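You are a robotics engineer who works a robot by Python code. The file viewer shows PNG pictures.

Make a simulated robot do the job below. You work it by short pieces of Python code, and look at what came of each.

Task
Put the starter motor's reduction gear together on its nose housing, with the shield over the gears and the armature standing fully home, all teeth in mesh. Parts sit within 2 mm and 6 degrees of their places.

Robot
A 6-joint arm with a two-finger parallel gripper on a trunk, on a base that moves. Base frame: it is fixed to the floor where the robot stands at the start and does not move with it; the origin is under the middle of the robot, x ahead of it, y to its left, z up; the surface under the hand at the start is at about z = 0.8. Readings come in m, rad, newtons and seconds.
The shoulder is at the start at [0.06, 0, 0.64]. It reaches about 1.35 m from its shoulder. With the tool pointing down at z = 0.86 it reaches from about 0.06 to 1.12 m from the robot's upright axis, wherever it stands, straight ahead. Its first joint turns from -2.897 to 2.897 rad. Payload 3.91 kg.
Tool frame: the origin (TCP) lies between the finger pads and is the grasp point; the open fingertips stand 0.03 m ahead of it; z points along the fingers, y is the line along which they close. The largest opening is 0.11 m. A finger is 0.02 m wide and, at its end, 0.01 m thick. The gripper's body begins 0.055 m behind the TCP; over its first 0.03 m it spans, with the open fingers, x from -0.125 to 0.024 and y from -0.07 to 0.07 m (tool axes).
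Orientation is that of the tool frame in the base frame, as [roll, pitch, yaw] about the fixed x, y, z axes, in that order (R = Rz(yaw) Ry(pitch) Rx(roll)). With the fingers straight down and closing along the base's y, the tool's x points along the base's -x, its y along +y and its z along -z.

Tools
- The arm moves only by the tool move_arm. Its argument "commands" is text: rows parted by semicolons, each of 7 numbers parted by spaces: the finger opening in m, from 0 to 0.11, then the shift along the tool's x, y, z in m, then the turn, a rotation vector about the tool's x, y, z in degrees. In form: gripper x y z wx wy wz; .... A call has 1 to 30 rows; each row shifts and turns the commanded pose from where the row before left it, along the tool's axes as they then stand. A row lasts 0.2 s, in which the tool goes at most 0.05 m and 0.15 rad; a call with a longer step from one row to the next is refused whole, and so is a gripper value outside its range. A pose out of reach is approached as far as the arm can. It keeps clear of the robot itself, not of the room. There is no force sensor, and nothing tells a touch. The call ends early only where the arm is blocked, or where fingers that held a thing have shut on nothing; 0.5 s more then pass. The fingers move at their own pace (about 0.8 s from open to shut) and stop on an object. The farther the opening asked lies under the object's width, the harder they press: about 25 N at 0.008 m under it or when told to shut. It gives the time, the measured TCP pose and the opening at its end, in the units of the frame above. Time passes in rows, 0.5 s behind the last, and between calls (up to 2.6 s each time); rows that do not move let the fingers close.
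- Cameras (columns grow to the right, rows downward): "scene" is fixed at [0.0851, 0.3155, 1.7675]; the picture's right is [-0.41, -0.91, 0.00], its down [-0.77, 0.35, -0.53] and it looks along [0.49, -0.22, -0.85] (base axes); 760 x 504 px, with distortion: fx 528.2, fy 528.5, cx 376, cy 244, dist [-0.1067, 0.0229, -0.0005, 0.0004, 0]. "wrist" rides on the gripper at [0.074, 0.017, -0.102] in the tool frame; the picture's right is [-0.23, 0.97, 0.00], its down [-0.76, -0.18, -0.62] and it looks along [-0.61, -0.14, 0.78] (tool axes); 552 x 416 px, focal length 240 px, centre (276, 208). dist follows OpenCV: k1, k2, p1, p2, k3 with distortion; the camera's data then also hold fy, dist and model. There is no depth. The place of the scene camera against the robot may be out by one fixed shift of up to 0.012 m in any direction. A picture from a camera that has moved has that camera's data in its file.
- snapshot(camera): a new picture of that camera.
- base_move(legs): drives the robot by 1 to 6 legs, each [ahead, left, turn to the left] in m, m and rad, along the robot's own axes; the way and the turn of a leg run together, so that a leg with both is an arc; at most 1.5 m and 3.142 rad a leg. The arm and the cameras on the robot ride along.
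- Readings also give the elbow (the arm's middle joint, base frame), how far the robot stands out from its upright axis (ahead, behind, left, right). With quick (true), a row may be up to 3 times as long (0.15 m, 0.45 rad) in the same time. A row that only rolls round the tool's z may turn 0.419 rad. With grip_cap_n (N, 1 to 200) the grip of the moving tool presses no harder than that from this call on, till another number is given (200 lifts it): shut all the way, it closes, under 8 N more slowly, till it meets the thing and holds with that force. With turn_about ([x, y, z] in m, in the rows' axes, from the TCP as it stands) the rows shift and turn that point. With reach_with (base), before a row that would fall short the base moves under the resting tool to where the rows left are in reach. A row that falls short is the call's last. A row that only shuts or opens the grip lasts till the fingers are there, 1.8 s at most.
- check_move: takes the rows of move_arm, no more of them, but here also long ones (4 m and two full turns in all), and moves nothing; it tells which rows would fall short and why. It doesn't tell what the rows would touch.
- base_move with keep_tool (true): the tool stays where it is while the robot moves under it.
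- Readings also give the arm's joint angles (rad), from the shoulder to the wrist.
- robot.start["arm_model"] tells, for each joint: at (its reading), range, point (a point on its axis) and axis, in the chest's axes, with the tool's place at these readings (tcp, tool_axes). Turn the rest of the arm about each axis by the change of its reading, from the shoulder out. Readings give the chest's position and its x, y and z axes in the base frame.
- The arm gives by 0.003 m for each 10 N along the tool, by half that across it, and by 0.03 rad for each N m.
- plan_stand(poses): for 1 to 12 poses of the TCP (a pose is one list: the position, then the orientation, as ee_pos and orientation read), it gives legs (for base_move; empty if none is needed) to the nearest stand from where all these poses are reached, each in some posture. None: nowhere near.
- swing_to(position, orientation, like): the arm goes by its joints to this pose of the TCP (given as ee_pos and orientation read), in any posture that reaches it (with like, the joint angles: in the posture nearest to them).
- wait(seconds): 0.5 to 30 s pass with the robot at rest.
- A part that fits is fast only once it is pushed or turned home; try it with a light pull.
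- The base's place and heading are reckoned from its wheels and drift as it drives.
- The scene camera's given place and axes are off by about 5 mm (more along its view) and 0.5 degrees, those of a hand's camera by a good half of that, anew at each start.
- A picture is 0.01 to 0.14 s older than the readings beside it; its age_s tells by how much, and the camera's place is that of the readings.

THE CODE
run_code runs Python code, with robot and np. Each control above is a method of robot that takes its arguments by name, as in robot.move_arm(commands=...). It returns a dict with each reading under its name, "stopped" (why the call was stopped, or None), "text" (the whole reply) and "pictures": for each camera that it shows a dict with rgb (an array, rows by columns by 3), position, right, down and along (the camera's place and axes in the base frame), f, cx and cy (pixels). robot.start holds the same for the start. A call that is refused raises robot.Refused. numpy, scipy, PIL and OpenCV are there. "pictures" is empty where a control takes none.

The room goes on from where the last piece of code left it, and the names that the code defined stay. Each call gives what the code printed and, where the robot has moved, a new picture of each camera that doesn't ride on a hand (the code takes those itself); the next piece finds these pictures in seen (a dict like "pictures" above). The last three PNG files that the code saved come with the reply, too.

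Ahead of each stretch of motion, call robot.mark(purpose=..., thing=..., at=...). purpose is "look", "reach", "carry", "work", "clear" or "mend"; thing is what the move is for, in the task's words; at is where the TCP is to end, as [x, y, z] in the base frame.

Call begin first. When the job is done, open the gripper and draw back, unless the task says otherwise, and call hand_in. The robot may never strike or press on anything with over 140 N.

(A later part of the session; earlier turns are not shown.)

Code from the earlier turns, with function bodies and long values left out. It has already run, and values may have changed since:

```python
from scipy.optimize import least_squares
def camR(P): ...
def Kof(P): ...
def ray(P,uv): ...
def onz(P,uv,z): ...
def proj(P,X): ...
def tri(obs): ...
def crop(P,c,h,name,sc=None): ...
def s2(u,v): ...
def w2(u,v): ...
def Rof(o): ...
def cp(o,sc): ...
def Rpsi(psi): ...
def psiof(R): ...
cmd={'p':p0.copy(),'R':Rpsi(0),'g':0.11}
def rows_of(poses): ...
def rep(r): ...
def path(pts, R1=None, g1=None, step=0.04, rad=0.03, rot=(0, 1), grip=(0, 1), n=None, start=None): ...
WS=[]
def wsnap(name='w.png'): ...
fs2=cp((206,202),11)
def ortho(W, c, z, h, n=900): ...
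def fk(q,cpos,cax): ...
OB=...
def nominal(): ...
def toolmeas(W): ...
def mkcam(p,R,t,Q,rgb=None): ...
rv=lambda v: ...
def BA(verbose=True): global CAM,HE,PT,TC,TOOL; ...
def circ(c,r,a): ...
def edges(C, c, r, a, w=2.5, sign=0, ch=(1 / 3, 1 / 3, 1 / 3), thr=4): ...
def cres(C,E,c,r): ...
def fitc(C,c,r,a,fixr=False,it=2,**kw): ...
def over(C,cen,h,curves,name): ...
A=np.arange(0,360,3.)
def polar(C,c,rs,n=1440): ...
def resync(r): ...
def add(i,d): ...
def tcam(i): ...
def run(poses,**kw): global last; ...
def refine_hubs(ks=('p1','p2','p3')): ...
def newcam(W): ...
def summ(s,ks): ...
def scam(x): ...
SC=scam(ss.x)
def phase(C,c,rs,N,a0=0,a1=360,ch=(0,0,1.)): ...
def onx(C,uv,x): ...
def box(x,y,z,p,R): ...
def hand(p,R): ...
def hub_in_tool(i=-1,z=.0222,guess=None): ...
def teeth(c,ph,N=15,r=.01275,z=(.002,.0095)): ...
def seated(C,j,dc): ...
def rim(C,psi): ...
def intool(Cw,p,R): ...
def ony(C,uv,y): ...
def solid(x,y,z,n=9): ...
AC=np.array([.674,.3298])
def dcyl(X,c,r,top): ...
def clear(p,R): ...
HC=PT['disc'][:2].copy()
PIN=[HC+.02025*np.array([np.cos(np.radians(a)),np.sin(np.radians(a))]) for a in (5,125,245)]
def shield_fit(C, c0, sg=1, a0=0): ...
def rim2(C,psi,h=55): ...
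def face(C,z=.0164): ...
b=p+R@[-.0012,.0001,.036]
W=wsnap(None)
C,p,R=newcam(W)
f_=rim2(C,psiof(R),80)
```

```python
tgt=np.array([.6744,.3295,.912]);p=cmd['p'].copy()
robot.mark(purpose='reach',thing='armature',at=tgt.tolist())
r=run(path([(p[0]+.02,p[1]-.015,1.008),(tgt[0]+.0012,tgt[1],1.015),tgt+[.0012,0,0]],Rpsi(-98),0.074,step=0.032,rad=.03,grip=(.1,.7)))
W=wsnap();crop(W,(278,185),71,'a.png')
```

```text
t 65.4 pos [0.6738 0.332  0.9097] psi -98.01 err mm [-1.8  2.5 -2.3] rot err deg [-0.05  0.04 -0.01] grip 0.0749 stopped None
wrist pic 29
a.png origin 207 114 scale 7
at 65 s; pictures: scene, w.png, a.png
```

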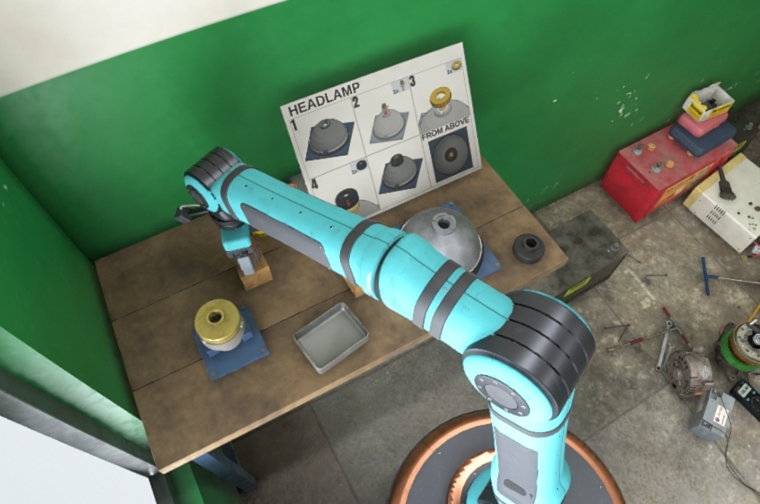

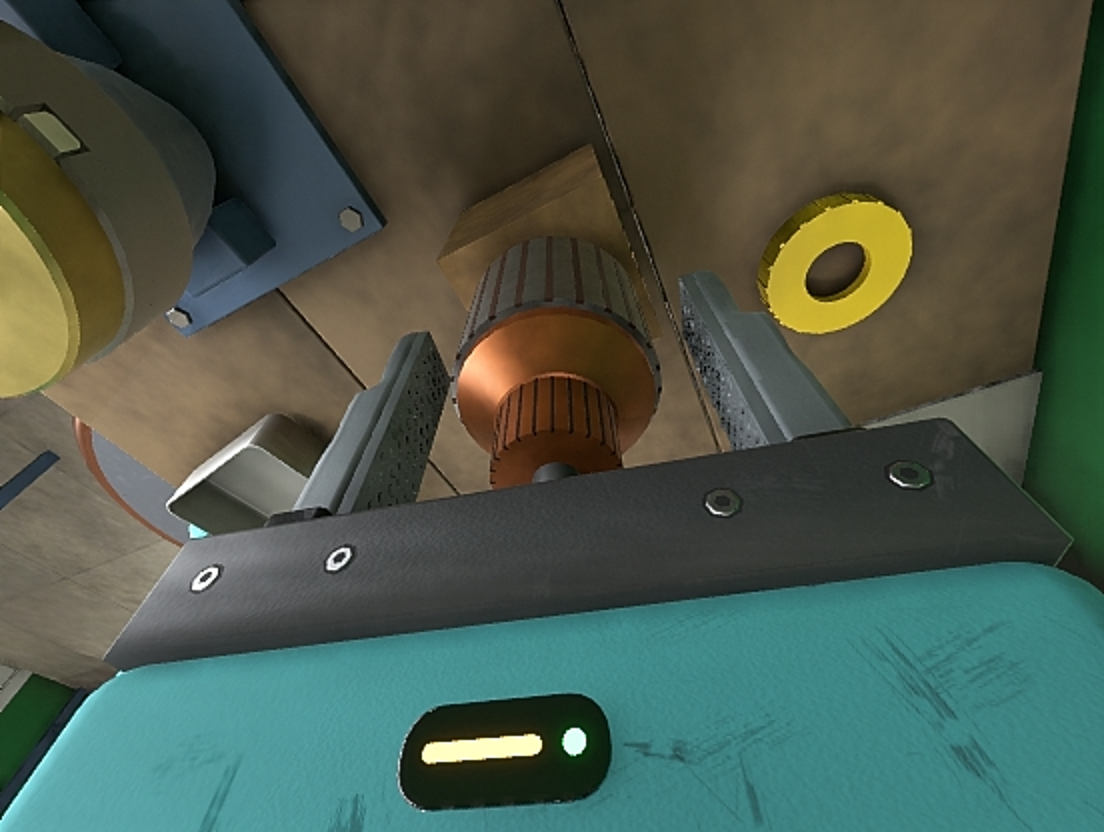

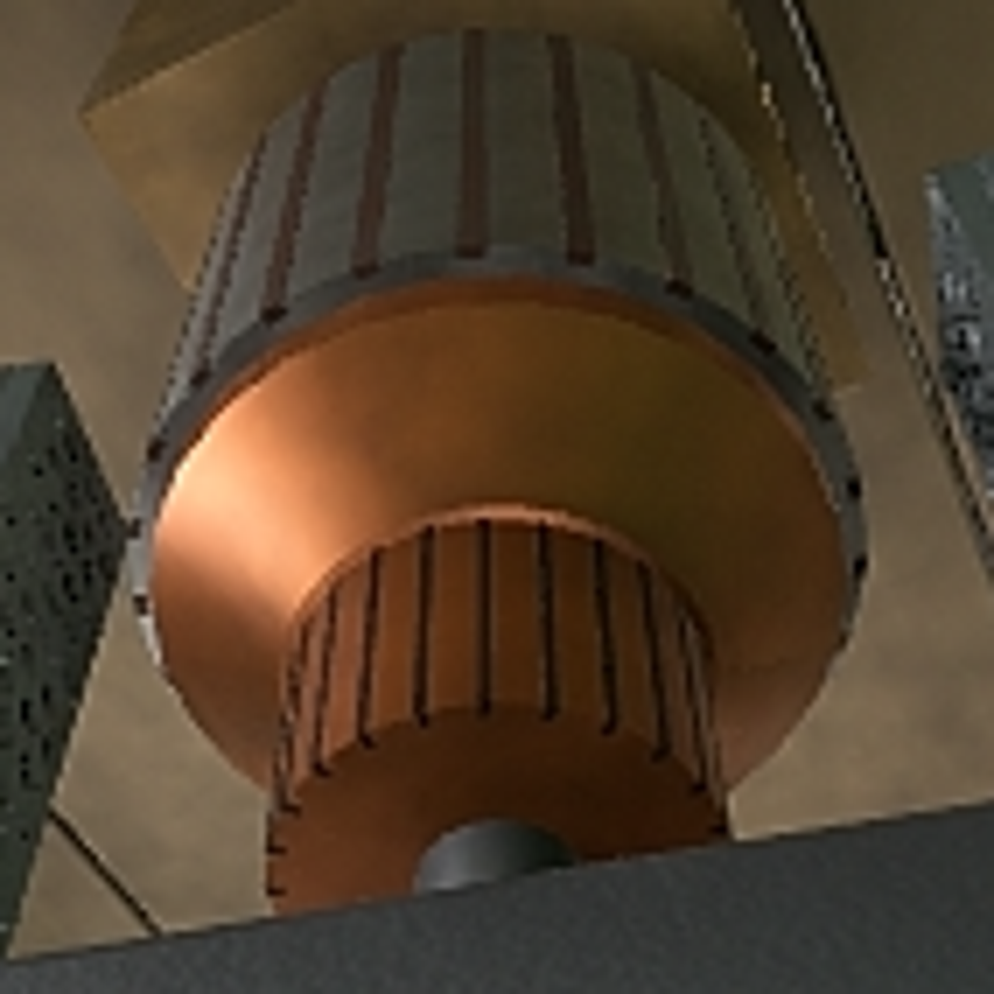

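```python
k=cp((207,114),7)
add(29,{'scrB':w2(349,219),'blkAt':k(80,120)})
add(25,{'scrC':w2(400,171),'scrA':w2(613,45),'blkAt':w2(808,315)})
add(22,{'scrC':w2(400,139),'scrB':w2(693,201),'blkAt':w2(824,215)})
add(20,{'scrC':w2(393,144),'scrB':w2(695,208),'blkAt':w2(831,223)})
for i in (20,22,25):
    C,p,R=newcam(WS[i]); f_=rim(C,psiof(R)) if i<25 else rim2(C,psiof(R),80); add(i,{'rim':proj(C,f_[0])})
for i in (10,12,14,16,18):
    C,p,R=newcam(WS[i]); add(i,{'rim':proj(C,rim(C,psiof(R))[0])})
s=BA(False);summ(s,('disc','rim','blkAt','scrB'))
SL=np.array([k(*u) for u in [(142,603),(133,527),(157,449),(202,377),(272,314),(366,270),(470,252),(580,259),(679,289),(762,341),(822,409),(853,486),(860,563)]])
p,R=TOOL[29];print(p)
for z in (-.002,0,.002):
    s_=least_squares(lambda x:cres(TC,SL,(x[0],x[1],z),x[2])*1e3,[0,0,.027]);X=onz(TC,SL,z)-[*s_.x[:2],0]
    print(z,s_.x,p+R@[*s_.x[:2],z],np.diff(np.degrees(np.arctan2(X[:,1],X[:,0]))).mean())
for z in (.908,.910,.912):
    print(z,[fitc(CAM[i],(*AC,z),.027,np.arange(*a,2.),sign=0,w=1.2,it=3)[:2] for i,a in ((1,(0,180)),(20,(90,210)),(22,(90,210)),(29,(-20,170)))])
crop(WS[22],(490,130),62,'a.png')
```

```text
166.1 241 [-2.3826 -1.4979 -0.5719 -3.5451 -0.7633 -2.8405 -0.1108  0.9348  0.0551]
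disc [0.5457 0.42   0.8842] 0.18
rim [0.546  0.4196 0.8911] 0.35
blkAt [0.6417 0.3576 0.8559] 1.38
scrB [0.6007 0.3734 0.8108] 0.55
[0.6739 0.331  0.9099]
-0.002 [-0.0006 -0.0003  0.0267] [0.6736 0.3305 0.9119] 14.917783256517842
0 [-0.002  -0.0006  0.0273] [0.6731 0.3291 0.9099] 14.917783248109401
0.002 [-0.0034 -0.0009  0.0278] [0.6726 0.3277 0.9079] 14.917783256021758
0.908 [(array([0.6736, 0.3266, 0.908 ]), np.float64(0.02745)), (array([0.6716, 0.3316, 0.908 ]), np.float64(0.02479)), (array([0.6742, 0.3304, 0.908 ]), np.float64(0.02679)), (array([0.6736, 0.3292, 0.908 ]), np.float64(0.02735))]
0.91 [(array([0.6737, 0.3279, 0.91  ]), np.float64(0.02737)), (array([0.6729, 0.3295, 0.91  ]), np.float64(0.0257)), (array([0.6738, 0.3295, 0.91  ]), np.float64(0.02622)), (array([0.6733, 0.3293, 0.91  ]), np.float64(0.02747))]
0.912 [(array([0.674, 0.327, 0.912]), np.float64(0.02756)), (array([0.6746, 0.3298, 0.912 ]), np.float64(0.02743)), (array([0.6746, 0.3297, 0.912 ]), np.float64(0.02728)), (array([0.6739, 0.3307, 0.912 ]), np.float64(0.02678))]
a.png origin 428 68 scale 8
at 65 s; pictures: a.png
```

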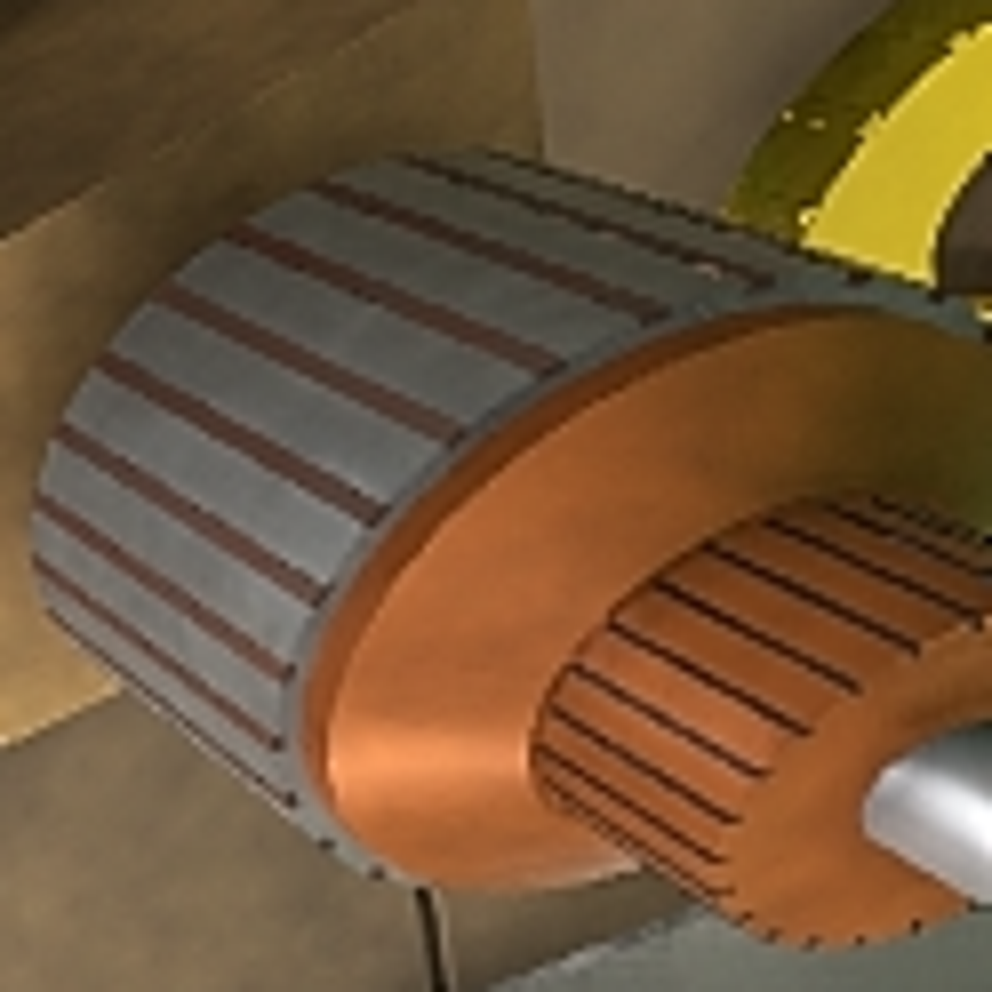

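```python
k2=cp((428,68),8)
SL2=np.array([k2(*u) for u in [(935,297),(855,277),(765,284),(660,314),(552,370),(457,439),(375,519),(320,600),(289,677),(278,745),(293,802),(327,845),(377,872)]])
def angs(C,E): 
    d=onz(C,E,.911)[:,:2]-AC; return np.degrees(np.arctan2(d[:,1],d[:,0]))
a1,a2=angs(CAM[29],SL),angs(CAM[22],SL2);print(a1%15,a2%15)
ph0=np.degrees(np.angle(np.exp(1j*np.radians(a1*24)).sum()))/24
for i,E,a in ((29,SL,a1),(22,SL2,a2)):
    for u,n in zip(E,np.round((a-ph0)/15).astype(int)%24): add(i,{'slot%d'%n:u})
s=BA(False);summ(s,('disc','rim','blkAt'))
X=np.array([v for n,v in PT.items() if n.startswith('slot')]);zs=X[:,2].mean();print(zs,X[:,2].std(),ph0)
p,R=TOOL[29];z=p[2]-zs;s_=least_squares(lambda x:cres(TC,SL,(x[0],x[1],z),x[2])*1e3,[0,0,.027]);print(z,s_.x)
p=cmd['p']+cmd['R']@[s_.x[0]*.8,s_.x[1],0]
r=run([(p,cmd['R'],.066),(p,cmd['R'],.062),(p,cmd['R'],.035)]);W=wsnap(None);crop(W,(278,185),71,'a.png')
```

```text
[12.8288 13.404  13.5656 14.1002 14.3204 14.221  14.4713 14.0422 14.0582
 13.9059 13.6151 13.3427 13.205 ] [10.5203 10.8531  9.7783  9.8757 10.6344 11.1769 12.4415 13.3445 14.366
 14.8967  0.6645  1.0336  0.7255]
172.4 250 [-2.4178 -1.4575 -0.5862 -3.3482 -1.035  -2.9091 -0.1122  0.9364  0.056 ]
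disc [0.5457 0.42   0.8842] 0.18
rim [0.546  0.4196 0.8911] 0.35
blkAt [0.6416 0.3575 0.8558] 1.34
0.9126652763950354 0.00022475354547156717 -1.2234070490804703
-0.002477312580426716 [-0.0002 -0.0002  0.0266]
t 66.6 pos [0.6734 0.3315 0.9098] psi -98.01 err mm [-2.   2.2 -2.2] rot err deg [ 0.06  0.03 -0.01] grip 0.0536 stopped None
wrist pic 30
a.png origin 207 114 scale 7
at 67 s; pictures: scene, a.png
```

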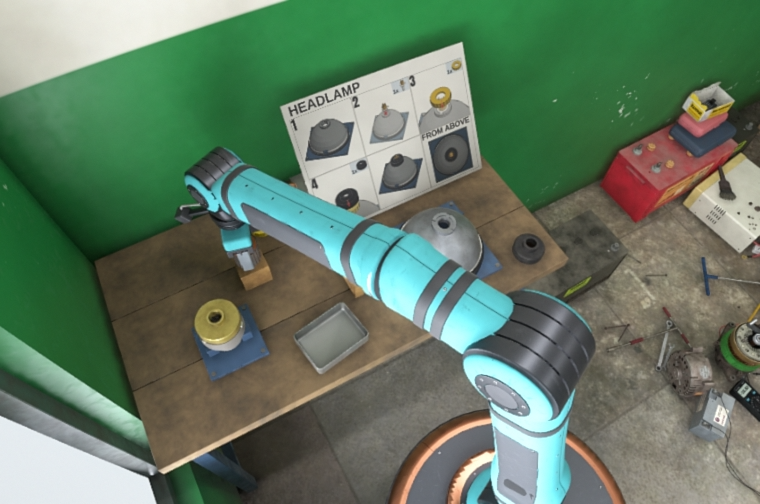

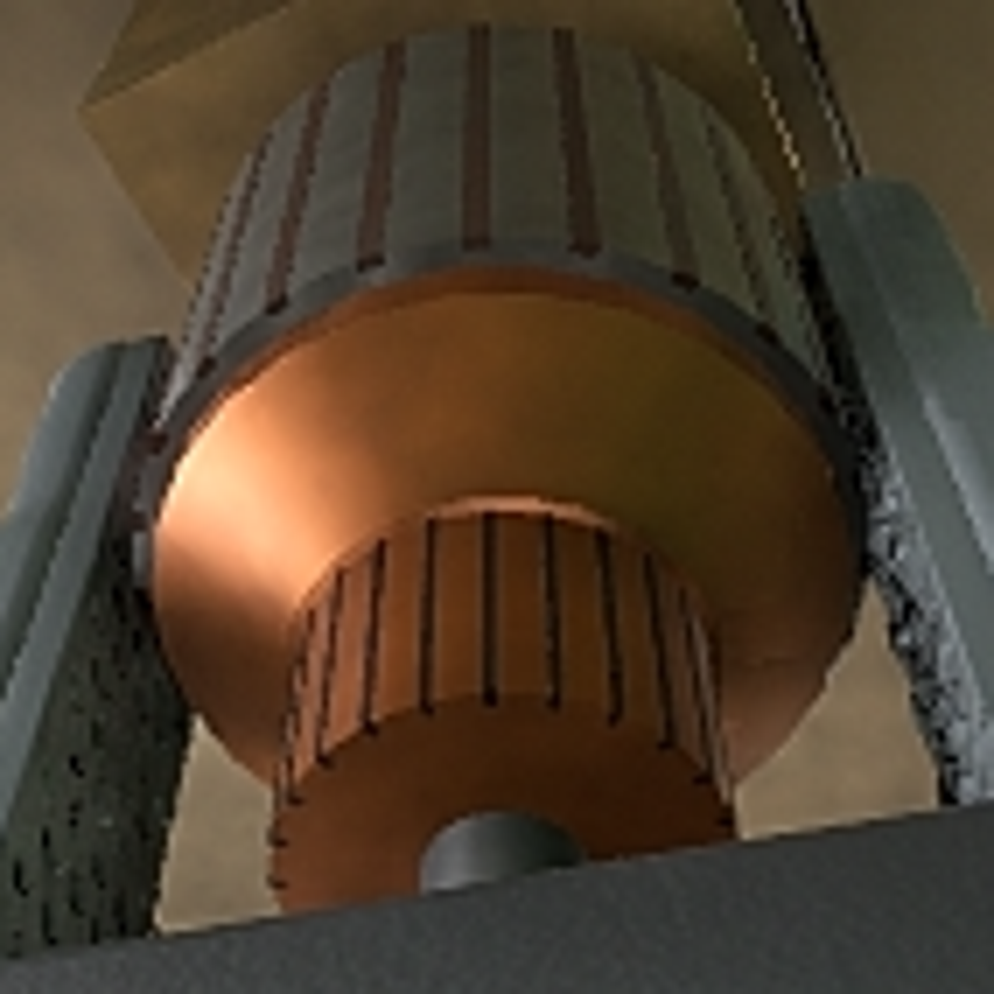

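```python
HC=np.array([.5458,.4198]);ZF=.884
p=cmd['p'].copy();q=HC+[.0015,-.0012]
robot.mark(purpose='carry',thing='armature',at=[*HC.tolist(),.977])
r=run(path([(p[0],p[1],1.06),(*q,1.06),(*q,1.043)],Rpsi(-92),step=0.027,rad=.045,rot=(.4,.9)))
W=wsnap();crop(W,(278,165),83,'a.png')
Sx=dict(SC,rgb=robot.snapshot(camera='scene')['pictures']['scene']['rgb']);crop(Sx,(212,305),36,'b.png')
```

```text
t 69.7 pos [0.5452 0.4198 1.0432] psi -92.17 err mm [-2.1  1.2  0.2] rot err deg [-0.   -0.09 -0.17] grip 0.0536 stopped None
wrist pic 31
a.png origin 195 82 scale 6
b.png origin 176 269 scale 13
at 70 s; pictures: scene, w.png, a.png, b.png
```

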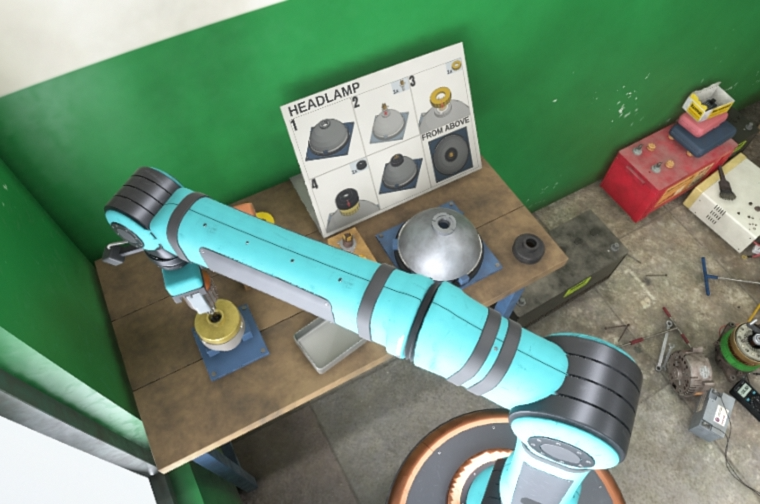

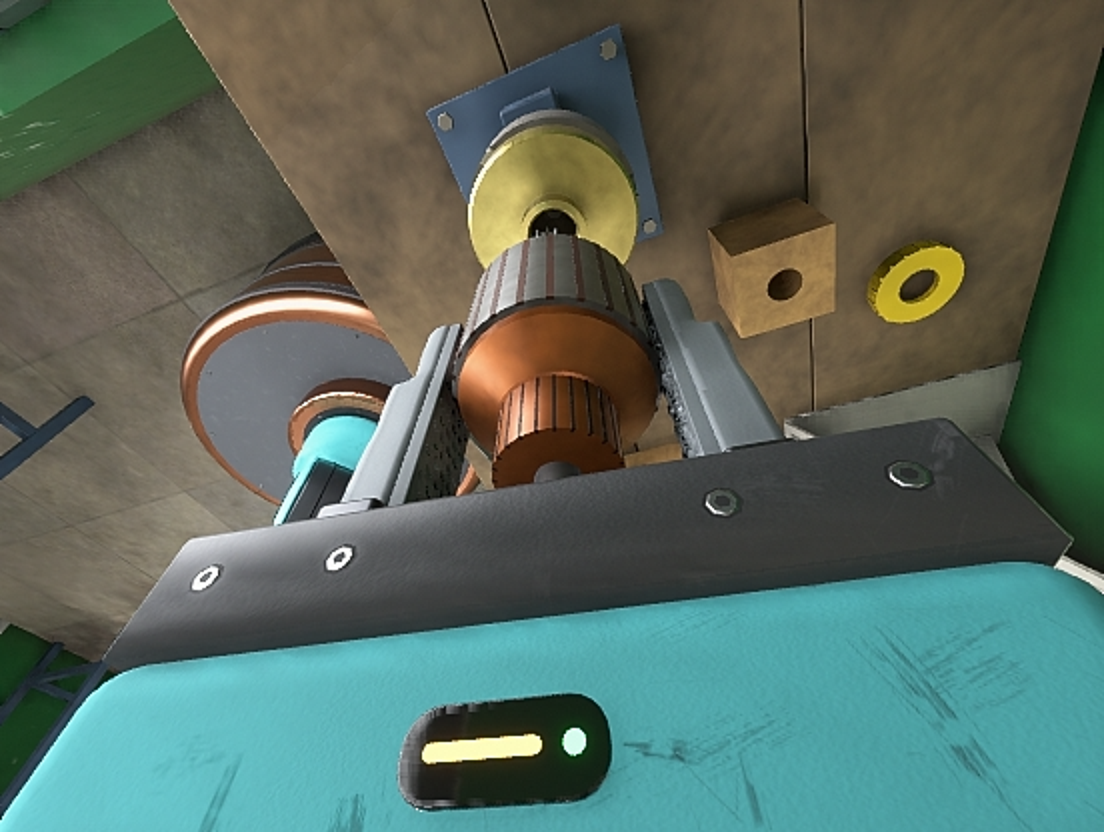

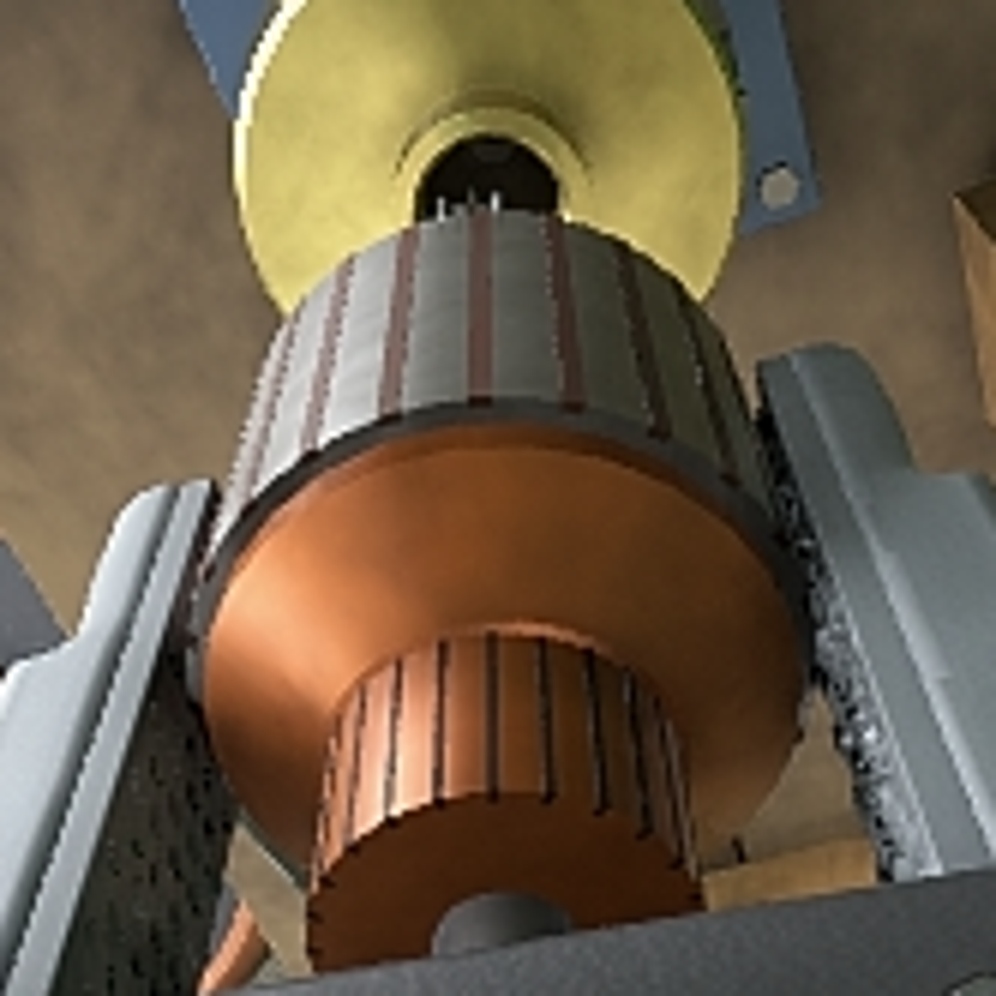

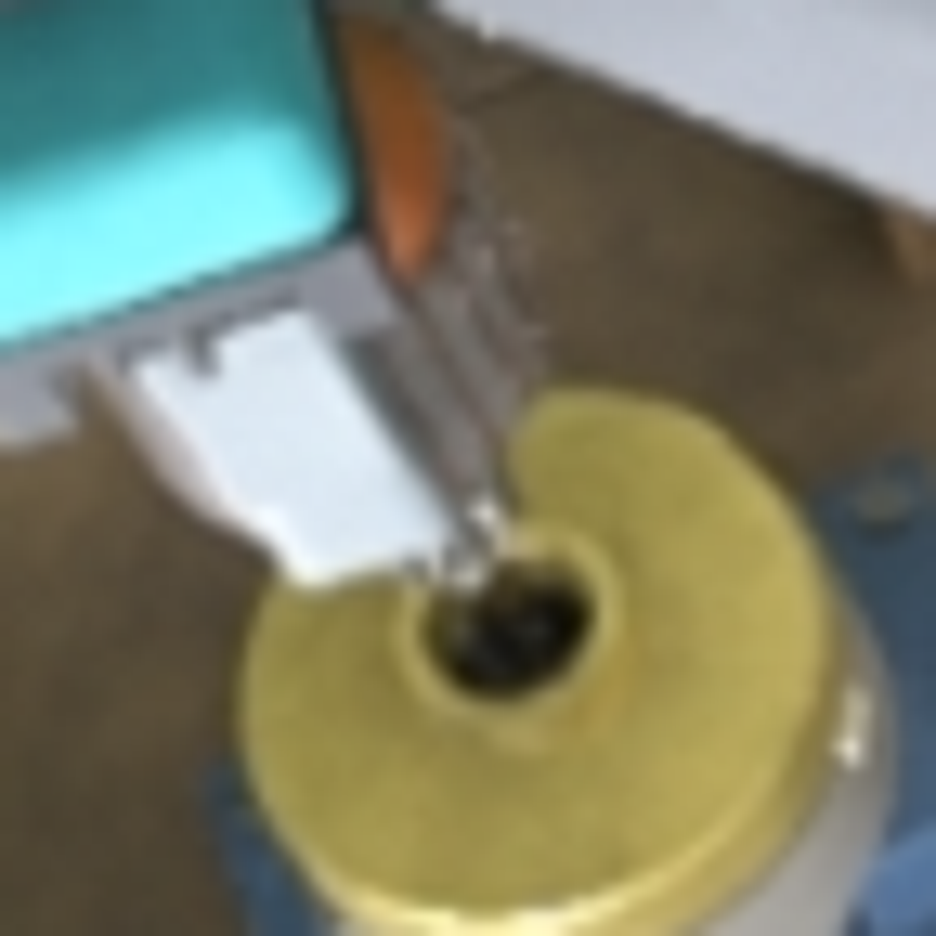

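```python
add(31,{'scrC':w2(444,121),'scrA':w2(608,48),'scrB':cp((195,82),6)(779,188)})
def slots(i,guess):
    G=WS[i]['rgb'].astype(np.float32); G0=WS[29]['rgb'].astype(np.float32)
    return guess
C,p,R=newcam(WS[31])
sf=fitc(C,(*HC,.9117),.0391,np.arange(-20,190,2.),sign=-1,w=1.5,it=3,ch=(.5,.5,0));print('shield face',sf)
bo=fitc(C,(*HC,.9205),.0113,np.arange(-10,180,3.),sign=1,w=2,it=3,ch=(.5,.5,0));print('bore',bo)
print('rim',rim2(C,psiof(R),60))
for n in ('scrA','scrB','scrC'): print(n,(onz(C,OB[n][31],PT[n][2])-PT[n])*1e3)
print(p,R[:,2])
def core(i):
    Ct=tcam(i)
    a=fitc(Ct,(.0003,0,-.0025),.0252,np.arange(-60,75,2.),sign=-1,w=2,it=3,ch=(1,0,-1));b=fitc(Ct,(.0003,0,.042),.027,np.arange(-45,70,2.),sign=0,w=2,it=3,ch=(0,0,1.),fixr=True,thr=2)
    print(i,'winding foot',a,'core bottom',b)
for i in (29,30,31): core(i)
a=over(C,(276,118),18,[teeth(np.r_[PIN[2],ZF],5),teeth(p+R@[.0005,.0002,.093],5,N=12,r=.0105)],'a.png')
print(onz(dict(SC),cp((176,269),13)(470,575),.945))
over(Sx,(212,305),25,[circ(p+R@[.0005,.0002,z],r_,A) for z,r_ in ((.042,.027),(.093,.0105),(.103,.003))]+[circ((*HC,.9217),.015,A)],'b.png');
```

```text
shield face (array([0.5456, 0.4197, 0.9117]), np.float64(0.03821), 92, np.float64(0.162))
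bore (array([0.544 , 0.4196, 0.9205]), np.float64(0.01136), 63, np.float64(0.088))
rim (array([0.5452, 0.4195, 0.892 ]), np.float64(0.043), 60, np.float64(0.129))
scrA [-1.0538 -0.0714  0.    ]
scrB [-0.7256 -0.5901  0.    ]
scrC [-1.1883 -0.0272  0.    ]
[0.545  0.4193 1.043 ] [ 0.0015 -0.0009 -1.    ]
29 winding foot (array([-0.0002, -0.0001, -0.0025]), np.float64(0.02483), 68, np.float64(0.049)) core bottom (array([-0.0013, -0.0002,  0.042 ]), np.float64(0.027), 54, np.float64(0.175))
30 winding foot (array([ 0.0006,  0.0002, -0.0025]), np.float64(0.0246), 68, np.float64(0.092)) core bottom (array([-0.001 ,  0.0001,  0.042 ]), np.float64(0.027), 55, np.float64(0.2))
31 winding foot (array([ 0.0003,  0.    , -0.0025]), np.float64(0.02469), 68, np.float64(0.049)) core bottom (array([-0.0007, -0.0001,  0.042 ]), np.float64(0.027), 54, np.float64(0.137))
a.png origin 258 100 scale 27
[0.54   0.4183 0.945 ]
b.png origin 187 280 scale 20
at 70 s; pictures: a.png, b.png
```

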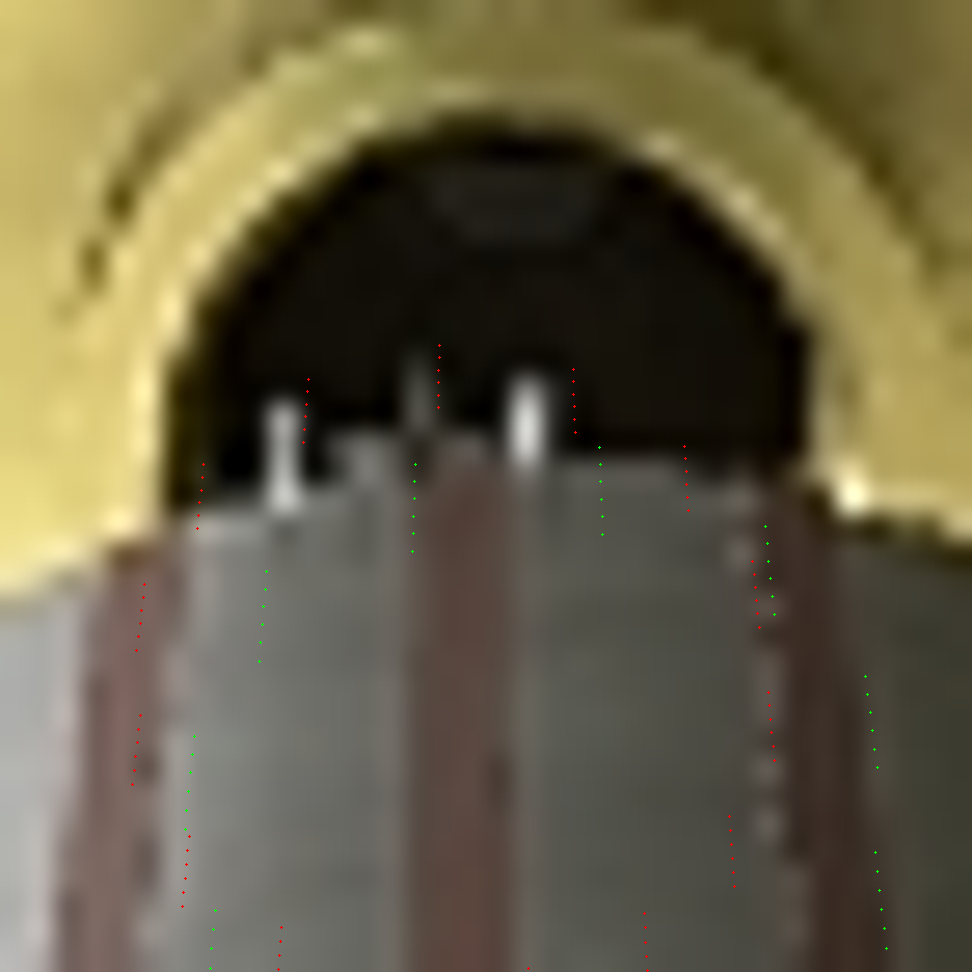

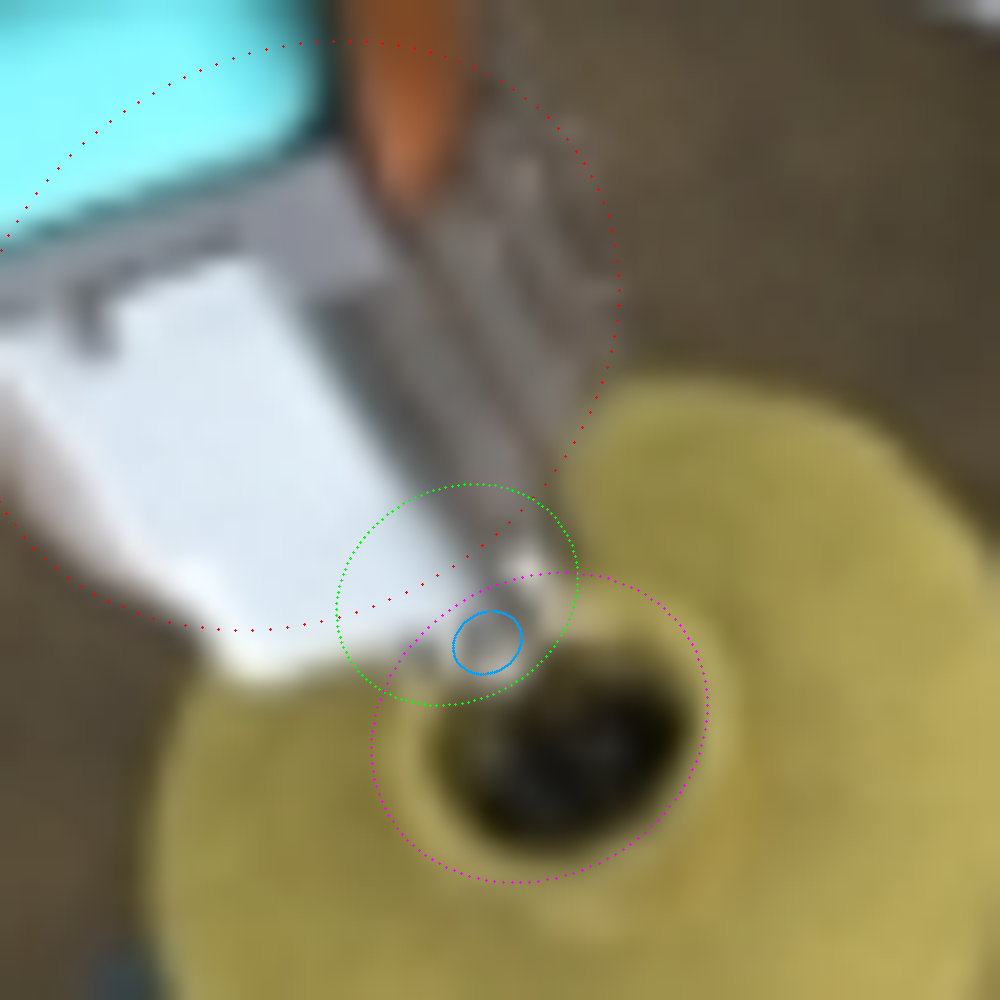

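```python
def status():
    W=wsnap(None); C,p,R=newcam(W); f_=rim2(C,psiof(R),70); core(-1)
    sf=fitc(C,(*HC,.911),.0391,np.arange(psiof(R)+172-85,psiof(R)+172+85,2.),sign=-1,w=1.5,it=3,ch=(.5,.5,0))
    b=p+R@[.0004,0,.1]; print('tool',p,'rim',f_,'shield',sf,'need',(f_[0]-b)[:2]*1e3); crop(W,(278,150),83,'a.png'); return W
p=cmd['p']+[-.0002,0,0]
r=run(path([(p[0],p[1],.996)],step=0.008));W=status()
```

```text
t 71.8 pos [0.5457 0.4205 0.9963] psi -92.17 err mm [-1.4  1.9  0.3] rot err deg [-0.01 -0.21 -0.17] grip 0.0536 stopped None
wrist pic 32
-1 winding foot (array([ 0.0002,  0.0001, -0.0025]), np.float64(0.02479), 68, np.float64(0.051)) core bottom (array([-0.0008,  0.0001,  0.042 ]), np.float64(0.027), 55, np.float64(0.178))
tool [0.5457 0.4196 0.9958] rim (array([0.5454, 0.4205, 0.892 ]), np.float64(0.043), 68, np.float64(0.128)) shield (array([0.5463, 0.4206, 0.911 ]), np.float64(0.03838), 79, np.float64(0.136)) need [-0.6212  0.6683]
a.png origin 195 67 scale 6
at 72 s; pictures: scene, a.png
```

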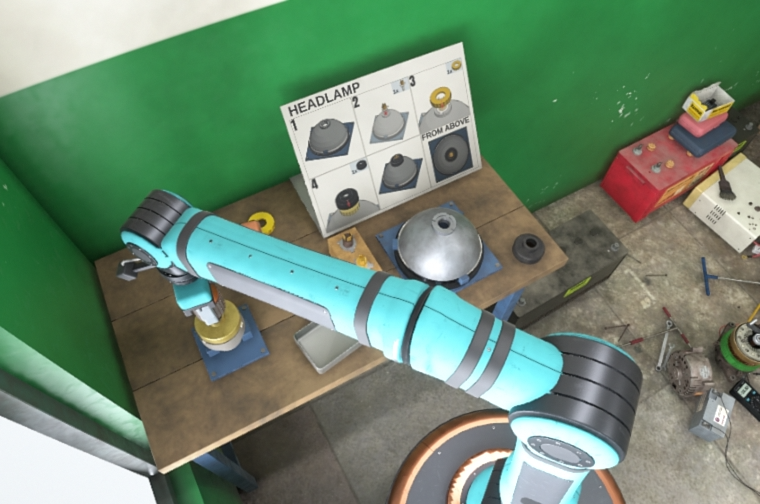

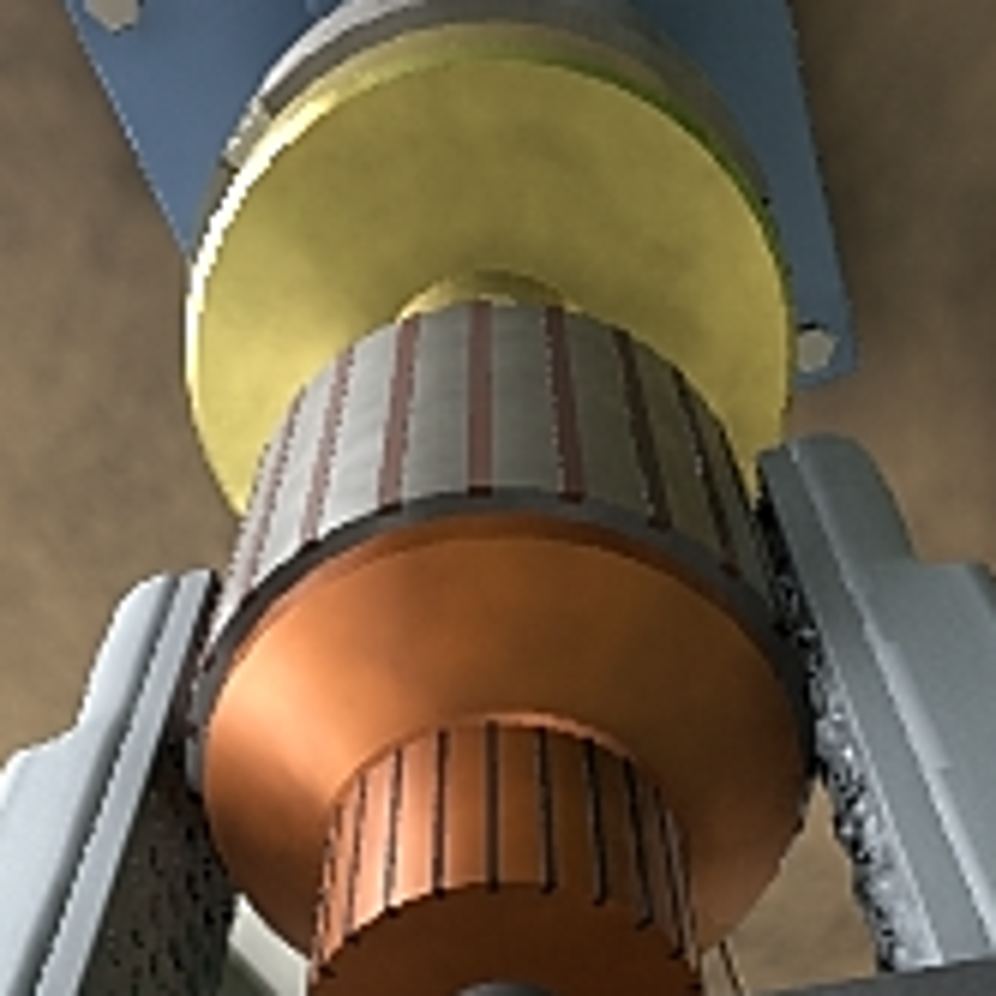

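```python
p=cmd['p']+[-.0005,.0004,0]
r=run(path([p-[0,0,.002],(p[0],p[1],.9835)],step=0.004,rad=.001));W=status()
```

```text
t 73.1 pos [0.5453 0.4186 0.989 ] psi -91.94 err mm [-1.3 -0.4  5.5] rot err deg [ 0.16 -0.33  0.06] grip 0.0536 stopped None
wrist pic 33
-1 winding foot (array([ 0.0003,  0.    , -0.0025]), np.float64(0.02478), 68, np.float64(0.095)) core bottom (array([-0.0006, -0.    ,  0.042 ]), np.float64(0.027), 56, np.float64(0.17))
tool [0.5455 0.419  0.9882] rim (array([0.5454, 0.4202, 0.892 ]), np.float64(0.043), 71, np.float64(0.111)) shield (array([0.5464, 0.4202, 0.911 ]), np.float64(0.0385), 77, np.float64(0.146)) need [-0.6609  0.6013]
a.png origin 195 67 scale 6
at 73 s; pictures: scene, a.png
```

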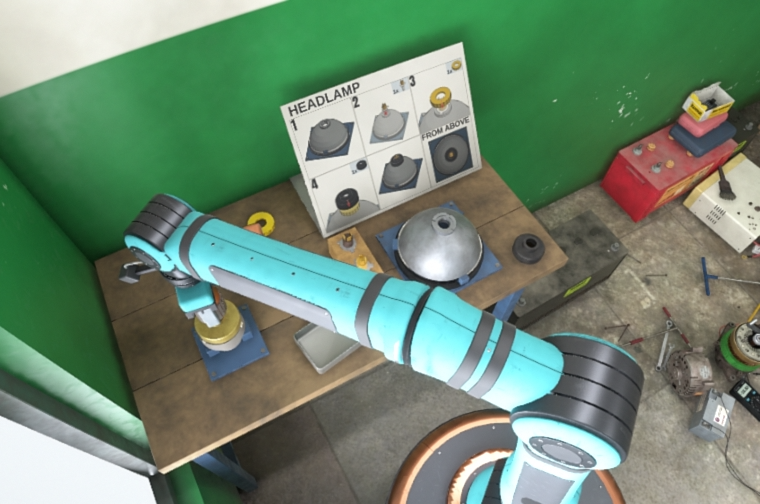

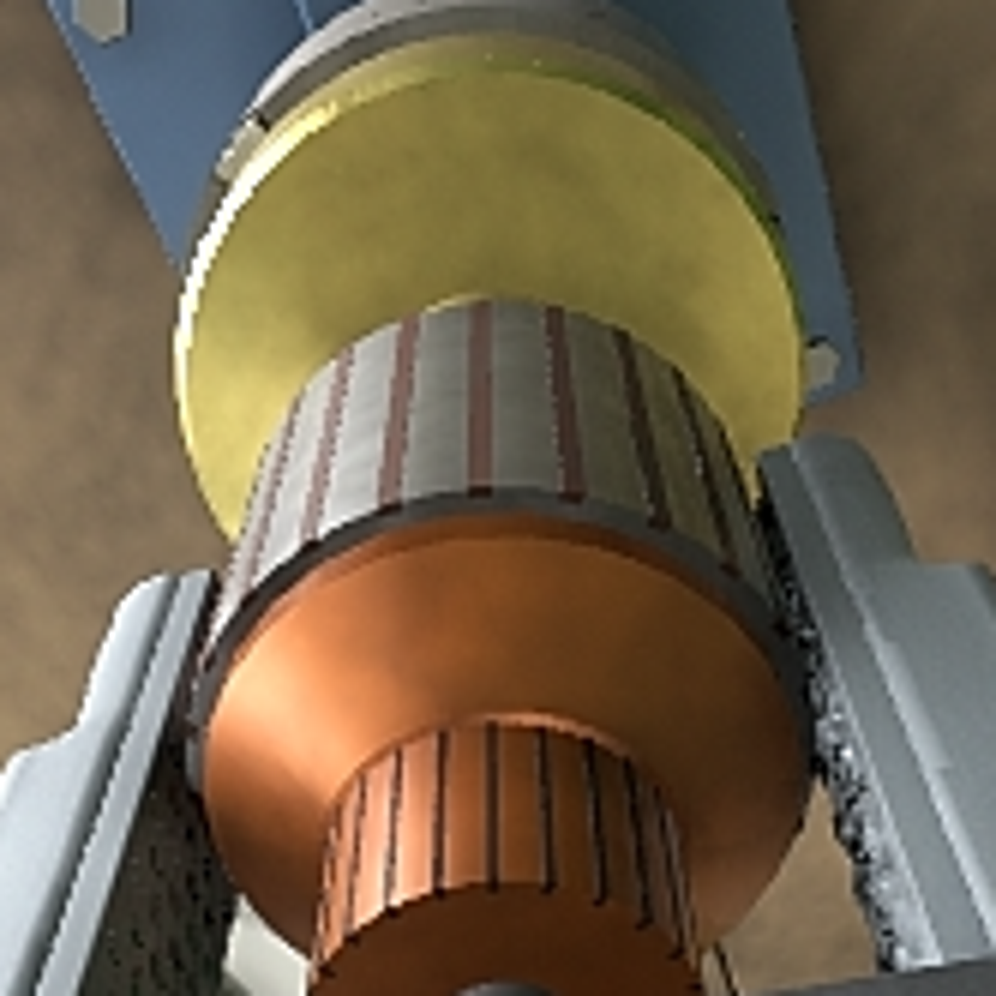

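```python
robot.mark(purpose='work',thing='armature',at=[*HC.tolist(),.977])
x,y=cmd['p'][:2]+[-.0002,.0002];g=cmd['g']
r=run([((x,y,z),Rpsi(a),g) for z,a in ((.9875,-92),(.9885,-88),(.9885,-83),(.988,-79),(.9865,-77),(.9845,-77),(.9825,-77))]);W=status()
```

```text
t 74.7 pos [0.5456 0.4206 0.9888] psi -77.27 err mm [-0.8  1.4  6.3] rot err deg [ 0.02 -0.09 -0.27] grip 0.0536 stopped None
wrist pic 34
-1 winding foot (array([ 0.0004,  0.0001, -0.0025]), np.float64(0.02464), 68, np.float64(0.05)) core bottom (array([-0.0007,  0.    ,  0.042 ]), np.float64(0.027), 54, np.float64(0.138))
tool [0.5454 0.42   0.9884] rim (array([0.5465, 0.4206, 0.892 ]), np.float64(0.043), 70, np.float64(0.112)) shield (array([0.5466, 0.4182, 0.911 ]), np.float64(0.04041), 65, np.float64(0.293)) need [1.0844 0.128 ]
a.png origin 195 67 scale 6
at 75 s; pictures: scene, a.png
```

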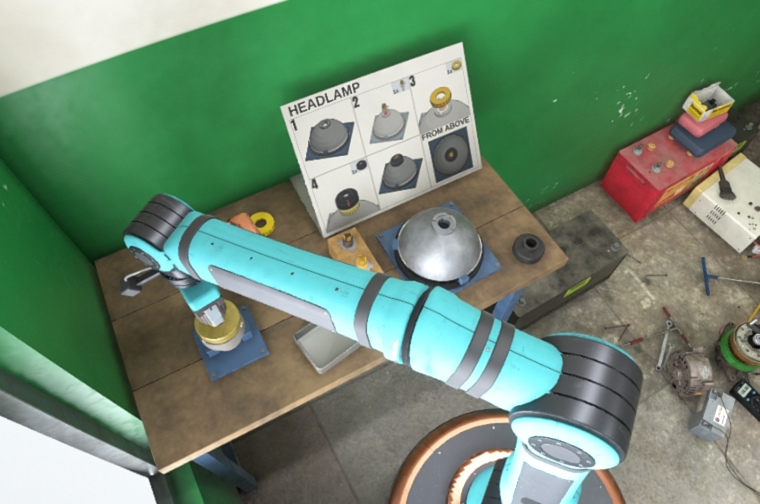

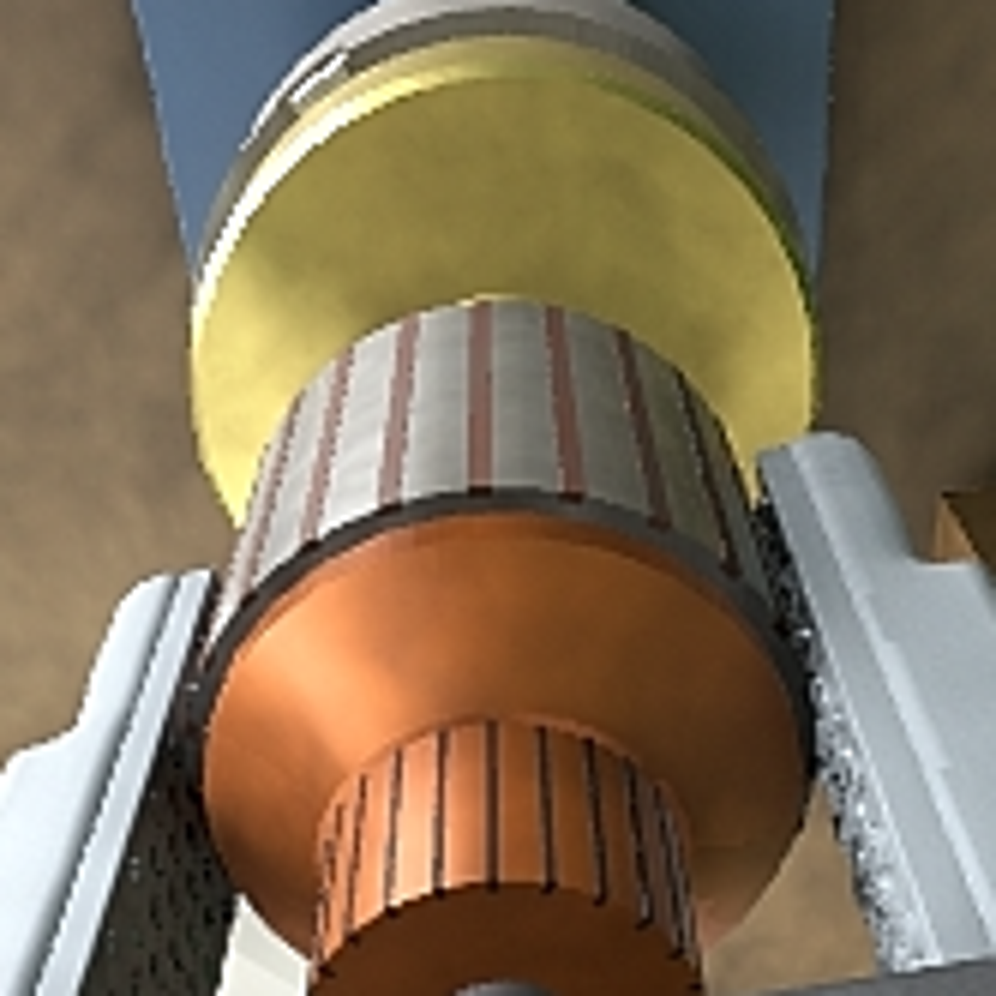

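```python
x,y=cmd['p'][:2]+[.0006,.0001];g=cmd['g'];a=-77
r=run([((x,y,z),Rpsi(a_),g) for z,a_ in ((.9875,-78),(.9865,-80),(.9855,-82),(.985,-84))]);a=-84
W=status()
```

```text
t 75.8 pos [0.5455 0.42   0.9859] psi -83.86 err mm [-1.5  0.7  0.9] rot err deg [0.1  0.16 0.14] grip 0.0536 stopped None
wrist pic 35
-1 winding foot (array([ 0.0006,  0.    , -0.0025]), np.float64(0.02448), 68, np.float64(0.058)) core bottom (array([-0.0007,  0.    ,  0.042 ]), np.float64(0.027), 55, np.float64(0.066))
tool [0.5461 0.4207 0.9858] rim (array([0.5458, 0.4208, 0.892 ]), np.float64(0.043), 72, np.float64(0.124)) shield (array([0.5467, 0.421 , 0.911 ]), np.float64(0.03847), 73, np.float64(0.134)) need [ 0.0739 -0.3243]
a.png origin 195 67 scale 6
at 76 s; pictures: scene, a.png
```

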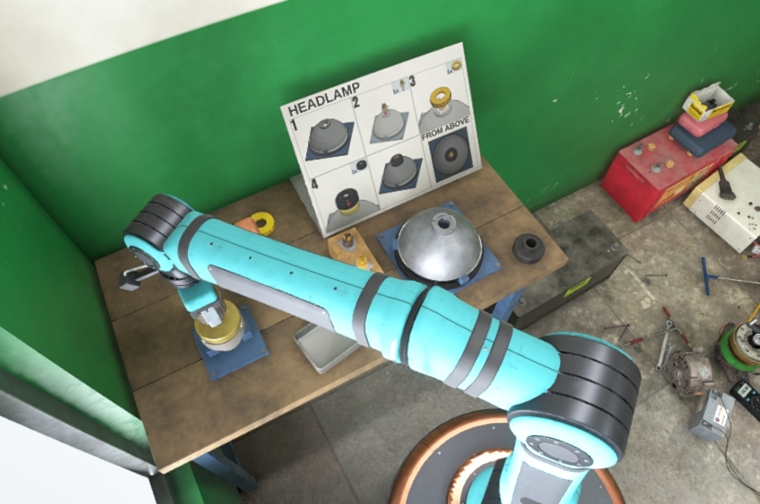

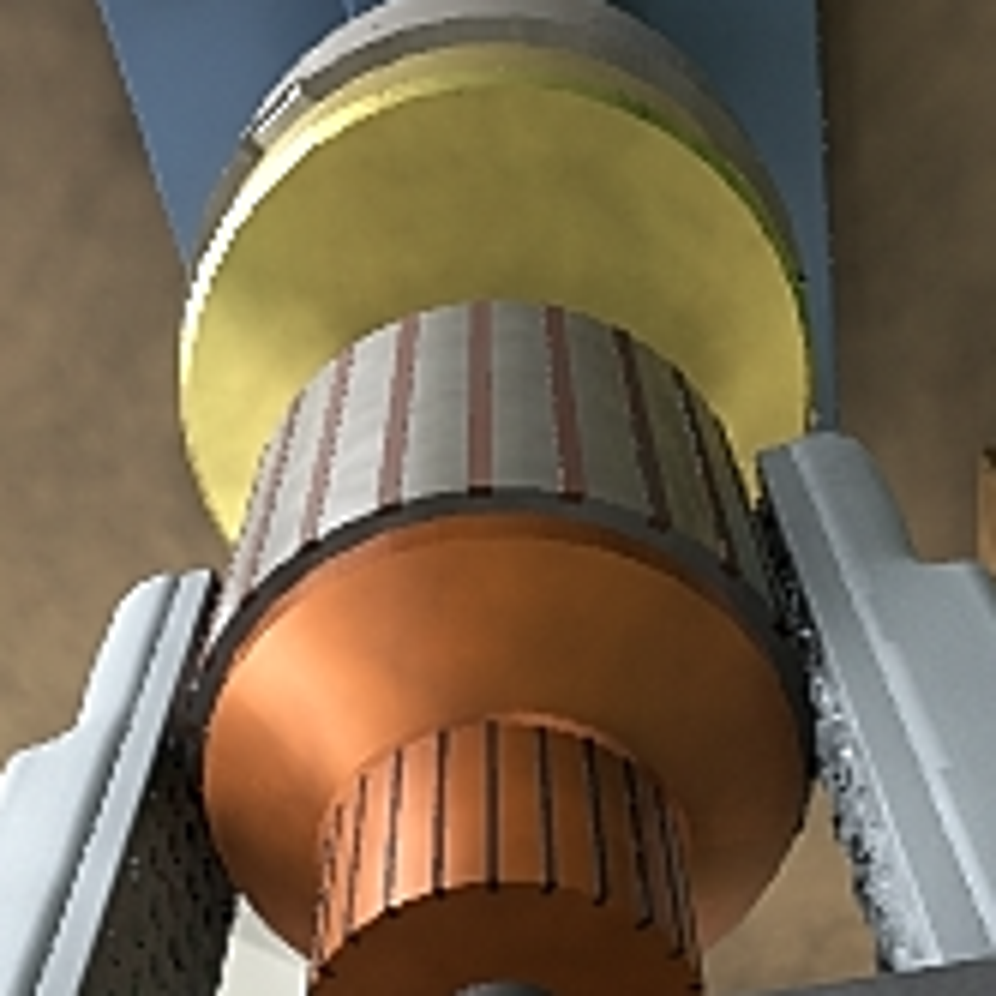

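```python
x,y=cmd['p'][:2]
r=run(path([(x,y,.973)],step=0.004));W=status()
Sx=dict(SC,rgb=robot.snapshot(camera='scene')['pictures']['scene']['rgb']);crop(Sx,(215,315),36,'b.png')
```

```text
t 76.9 pos [0.5457 0.4188 0.9788] psi -83.86 err mm [-1.3 -0.5  5.8] rot err deg [ 0.42 -0.16  0.14] grip 0.0536 stopped None
wrist pic 36
-1 winding foot (array([ 0.0005,  0.    , -0.0025]), np.float64(0.02453), 68, np.float64(0.049)) core bottom (array([-0.0007, -0.    ,  0.042 ]), np.float64(0.027), 54, np.float64(0.06))
tool [0.5454 0.4191 0.9786] rim (array([0.5459, 0.4198, 0.892 ]), np.float64(0.043), 71, np.float64(0.122)) shield (array([0.5452, 0.4196, 0.911 ]), np.float64(0.04002), 77, np.float64(0.224)) need [ 0.3881 -0.5523]
a.png origin 195 67 scale 6
b.png origin 179 279 scale 13
at 77 s; pictures: scene, a.png, b.png
```

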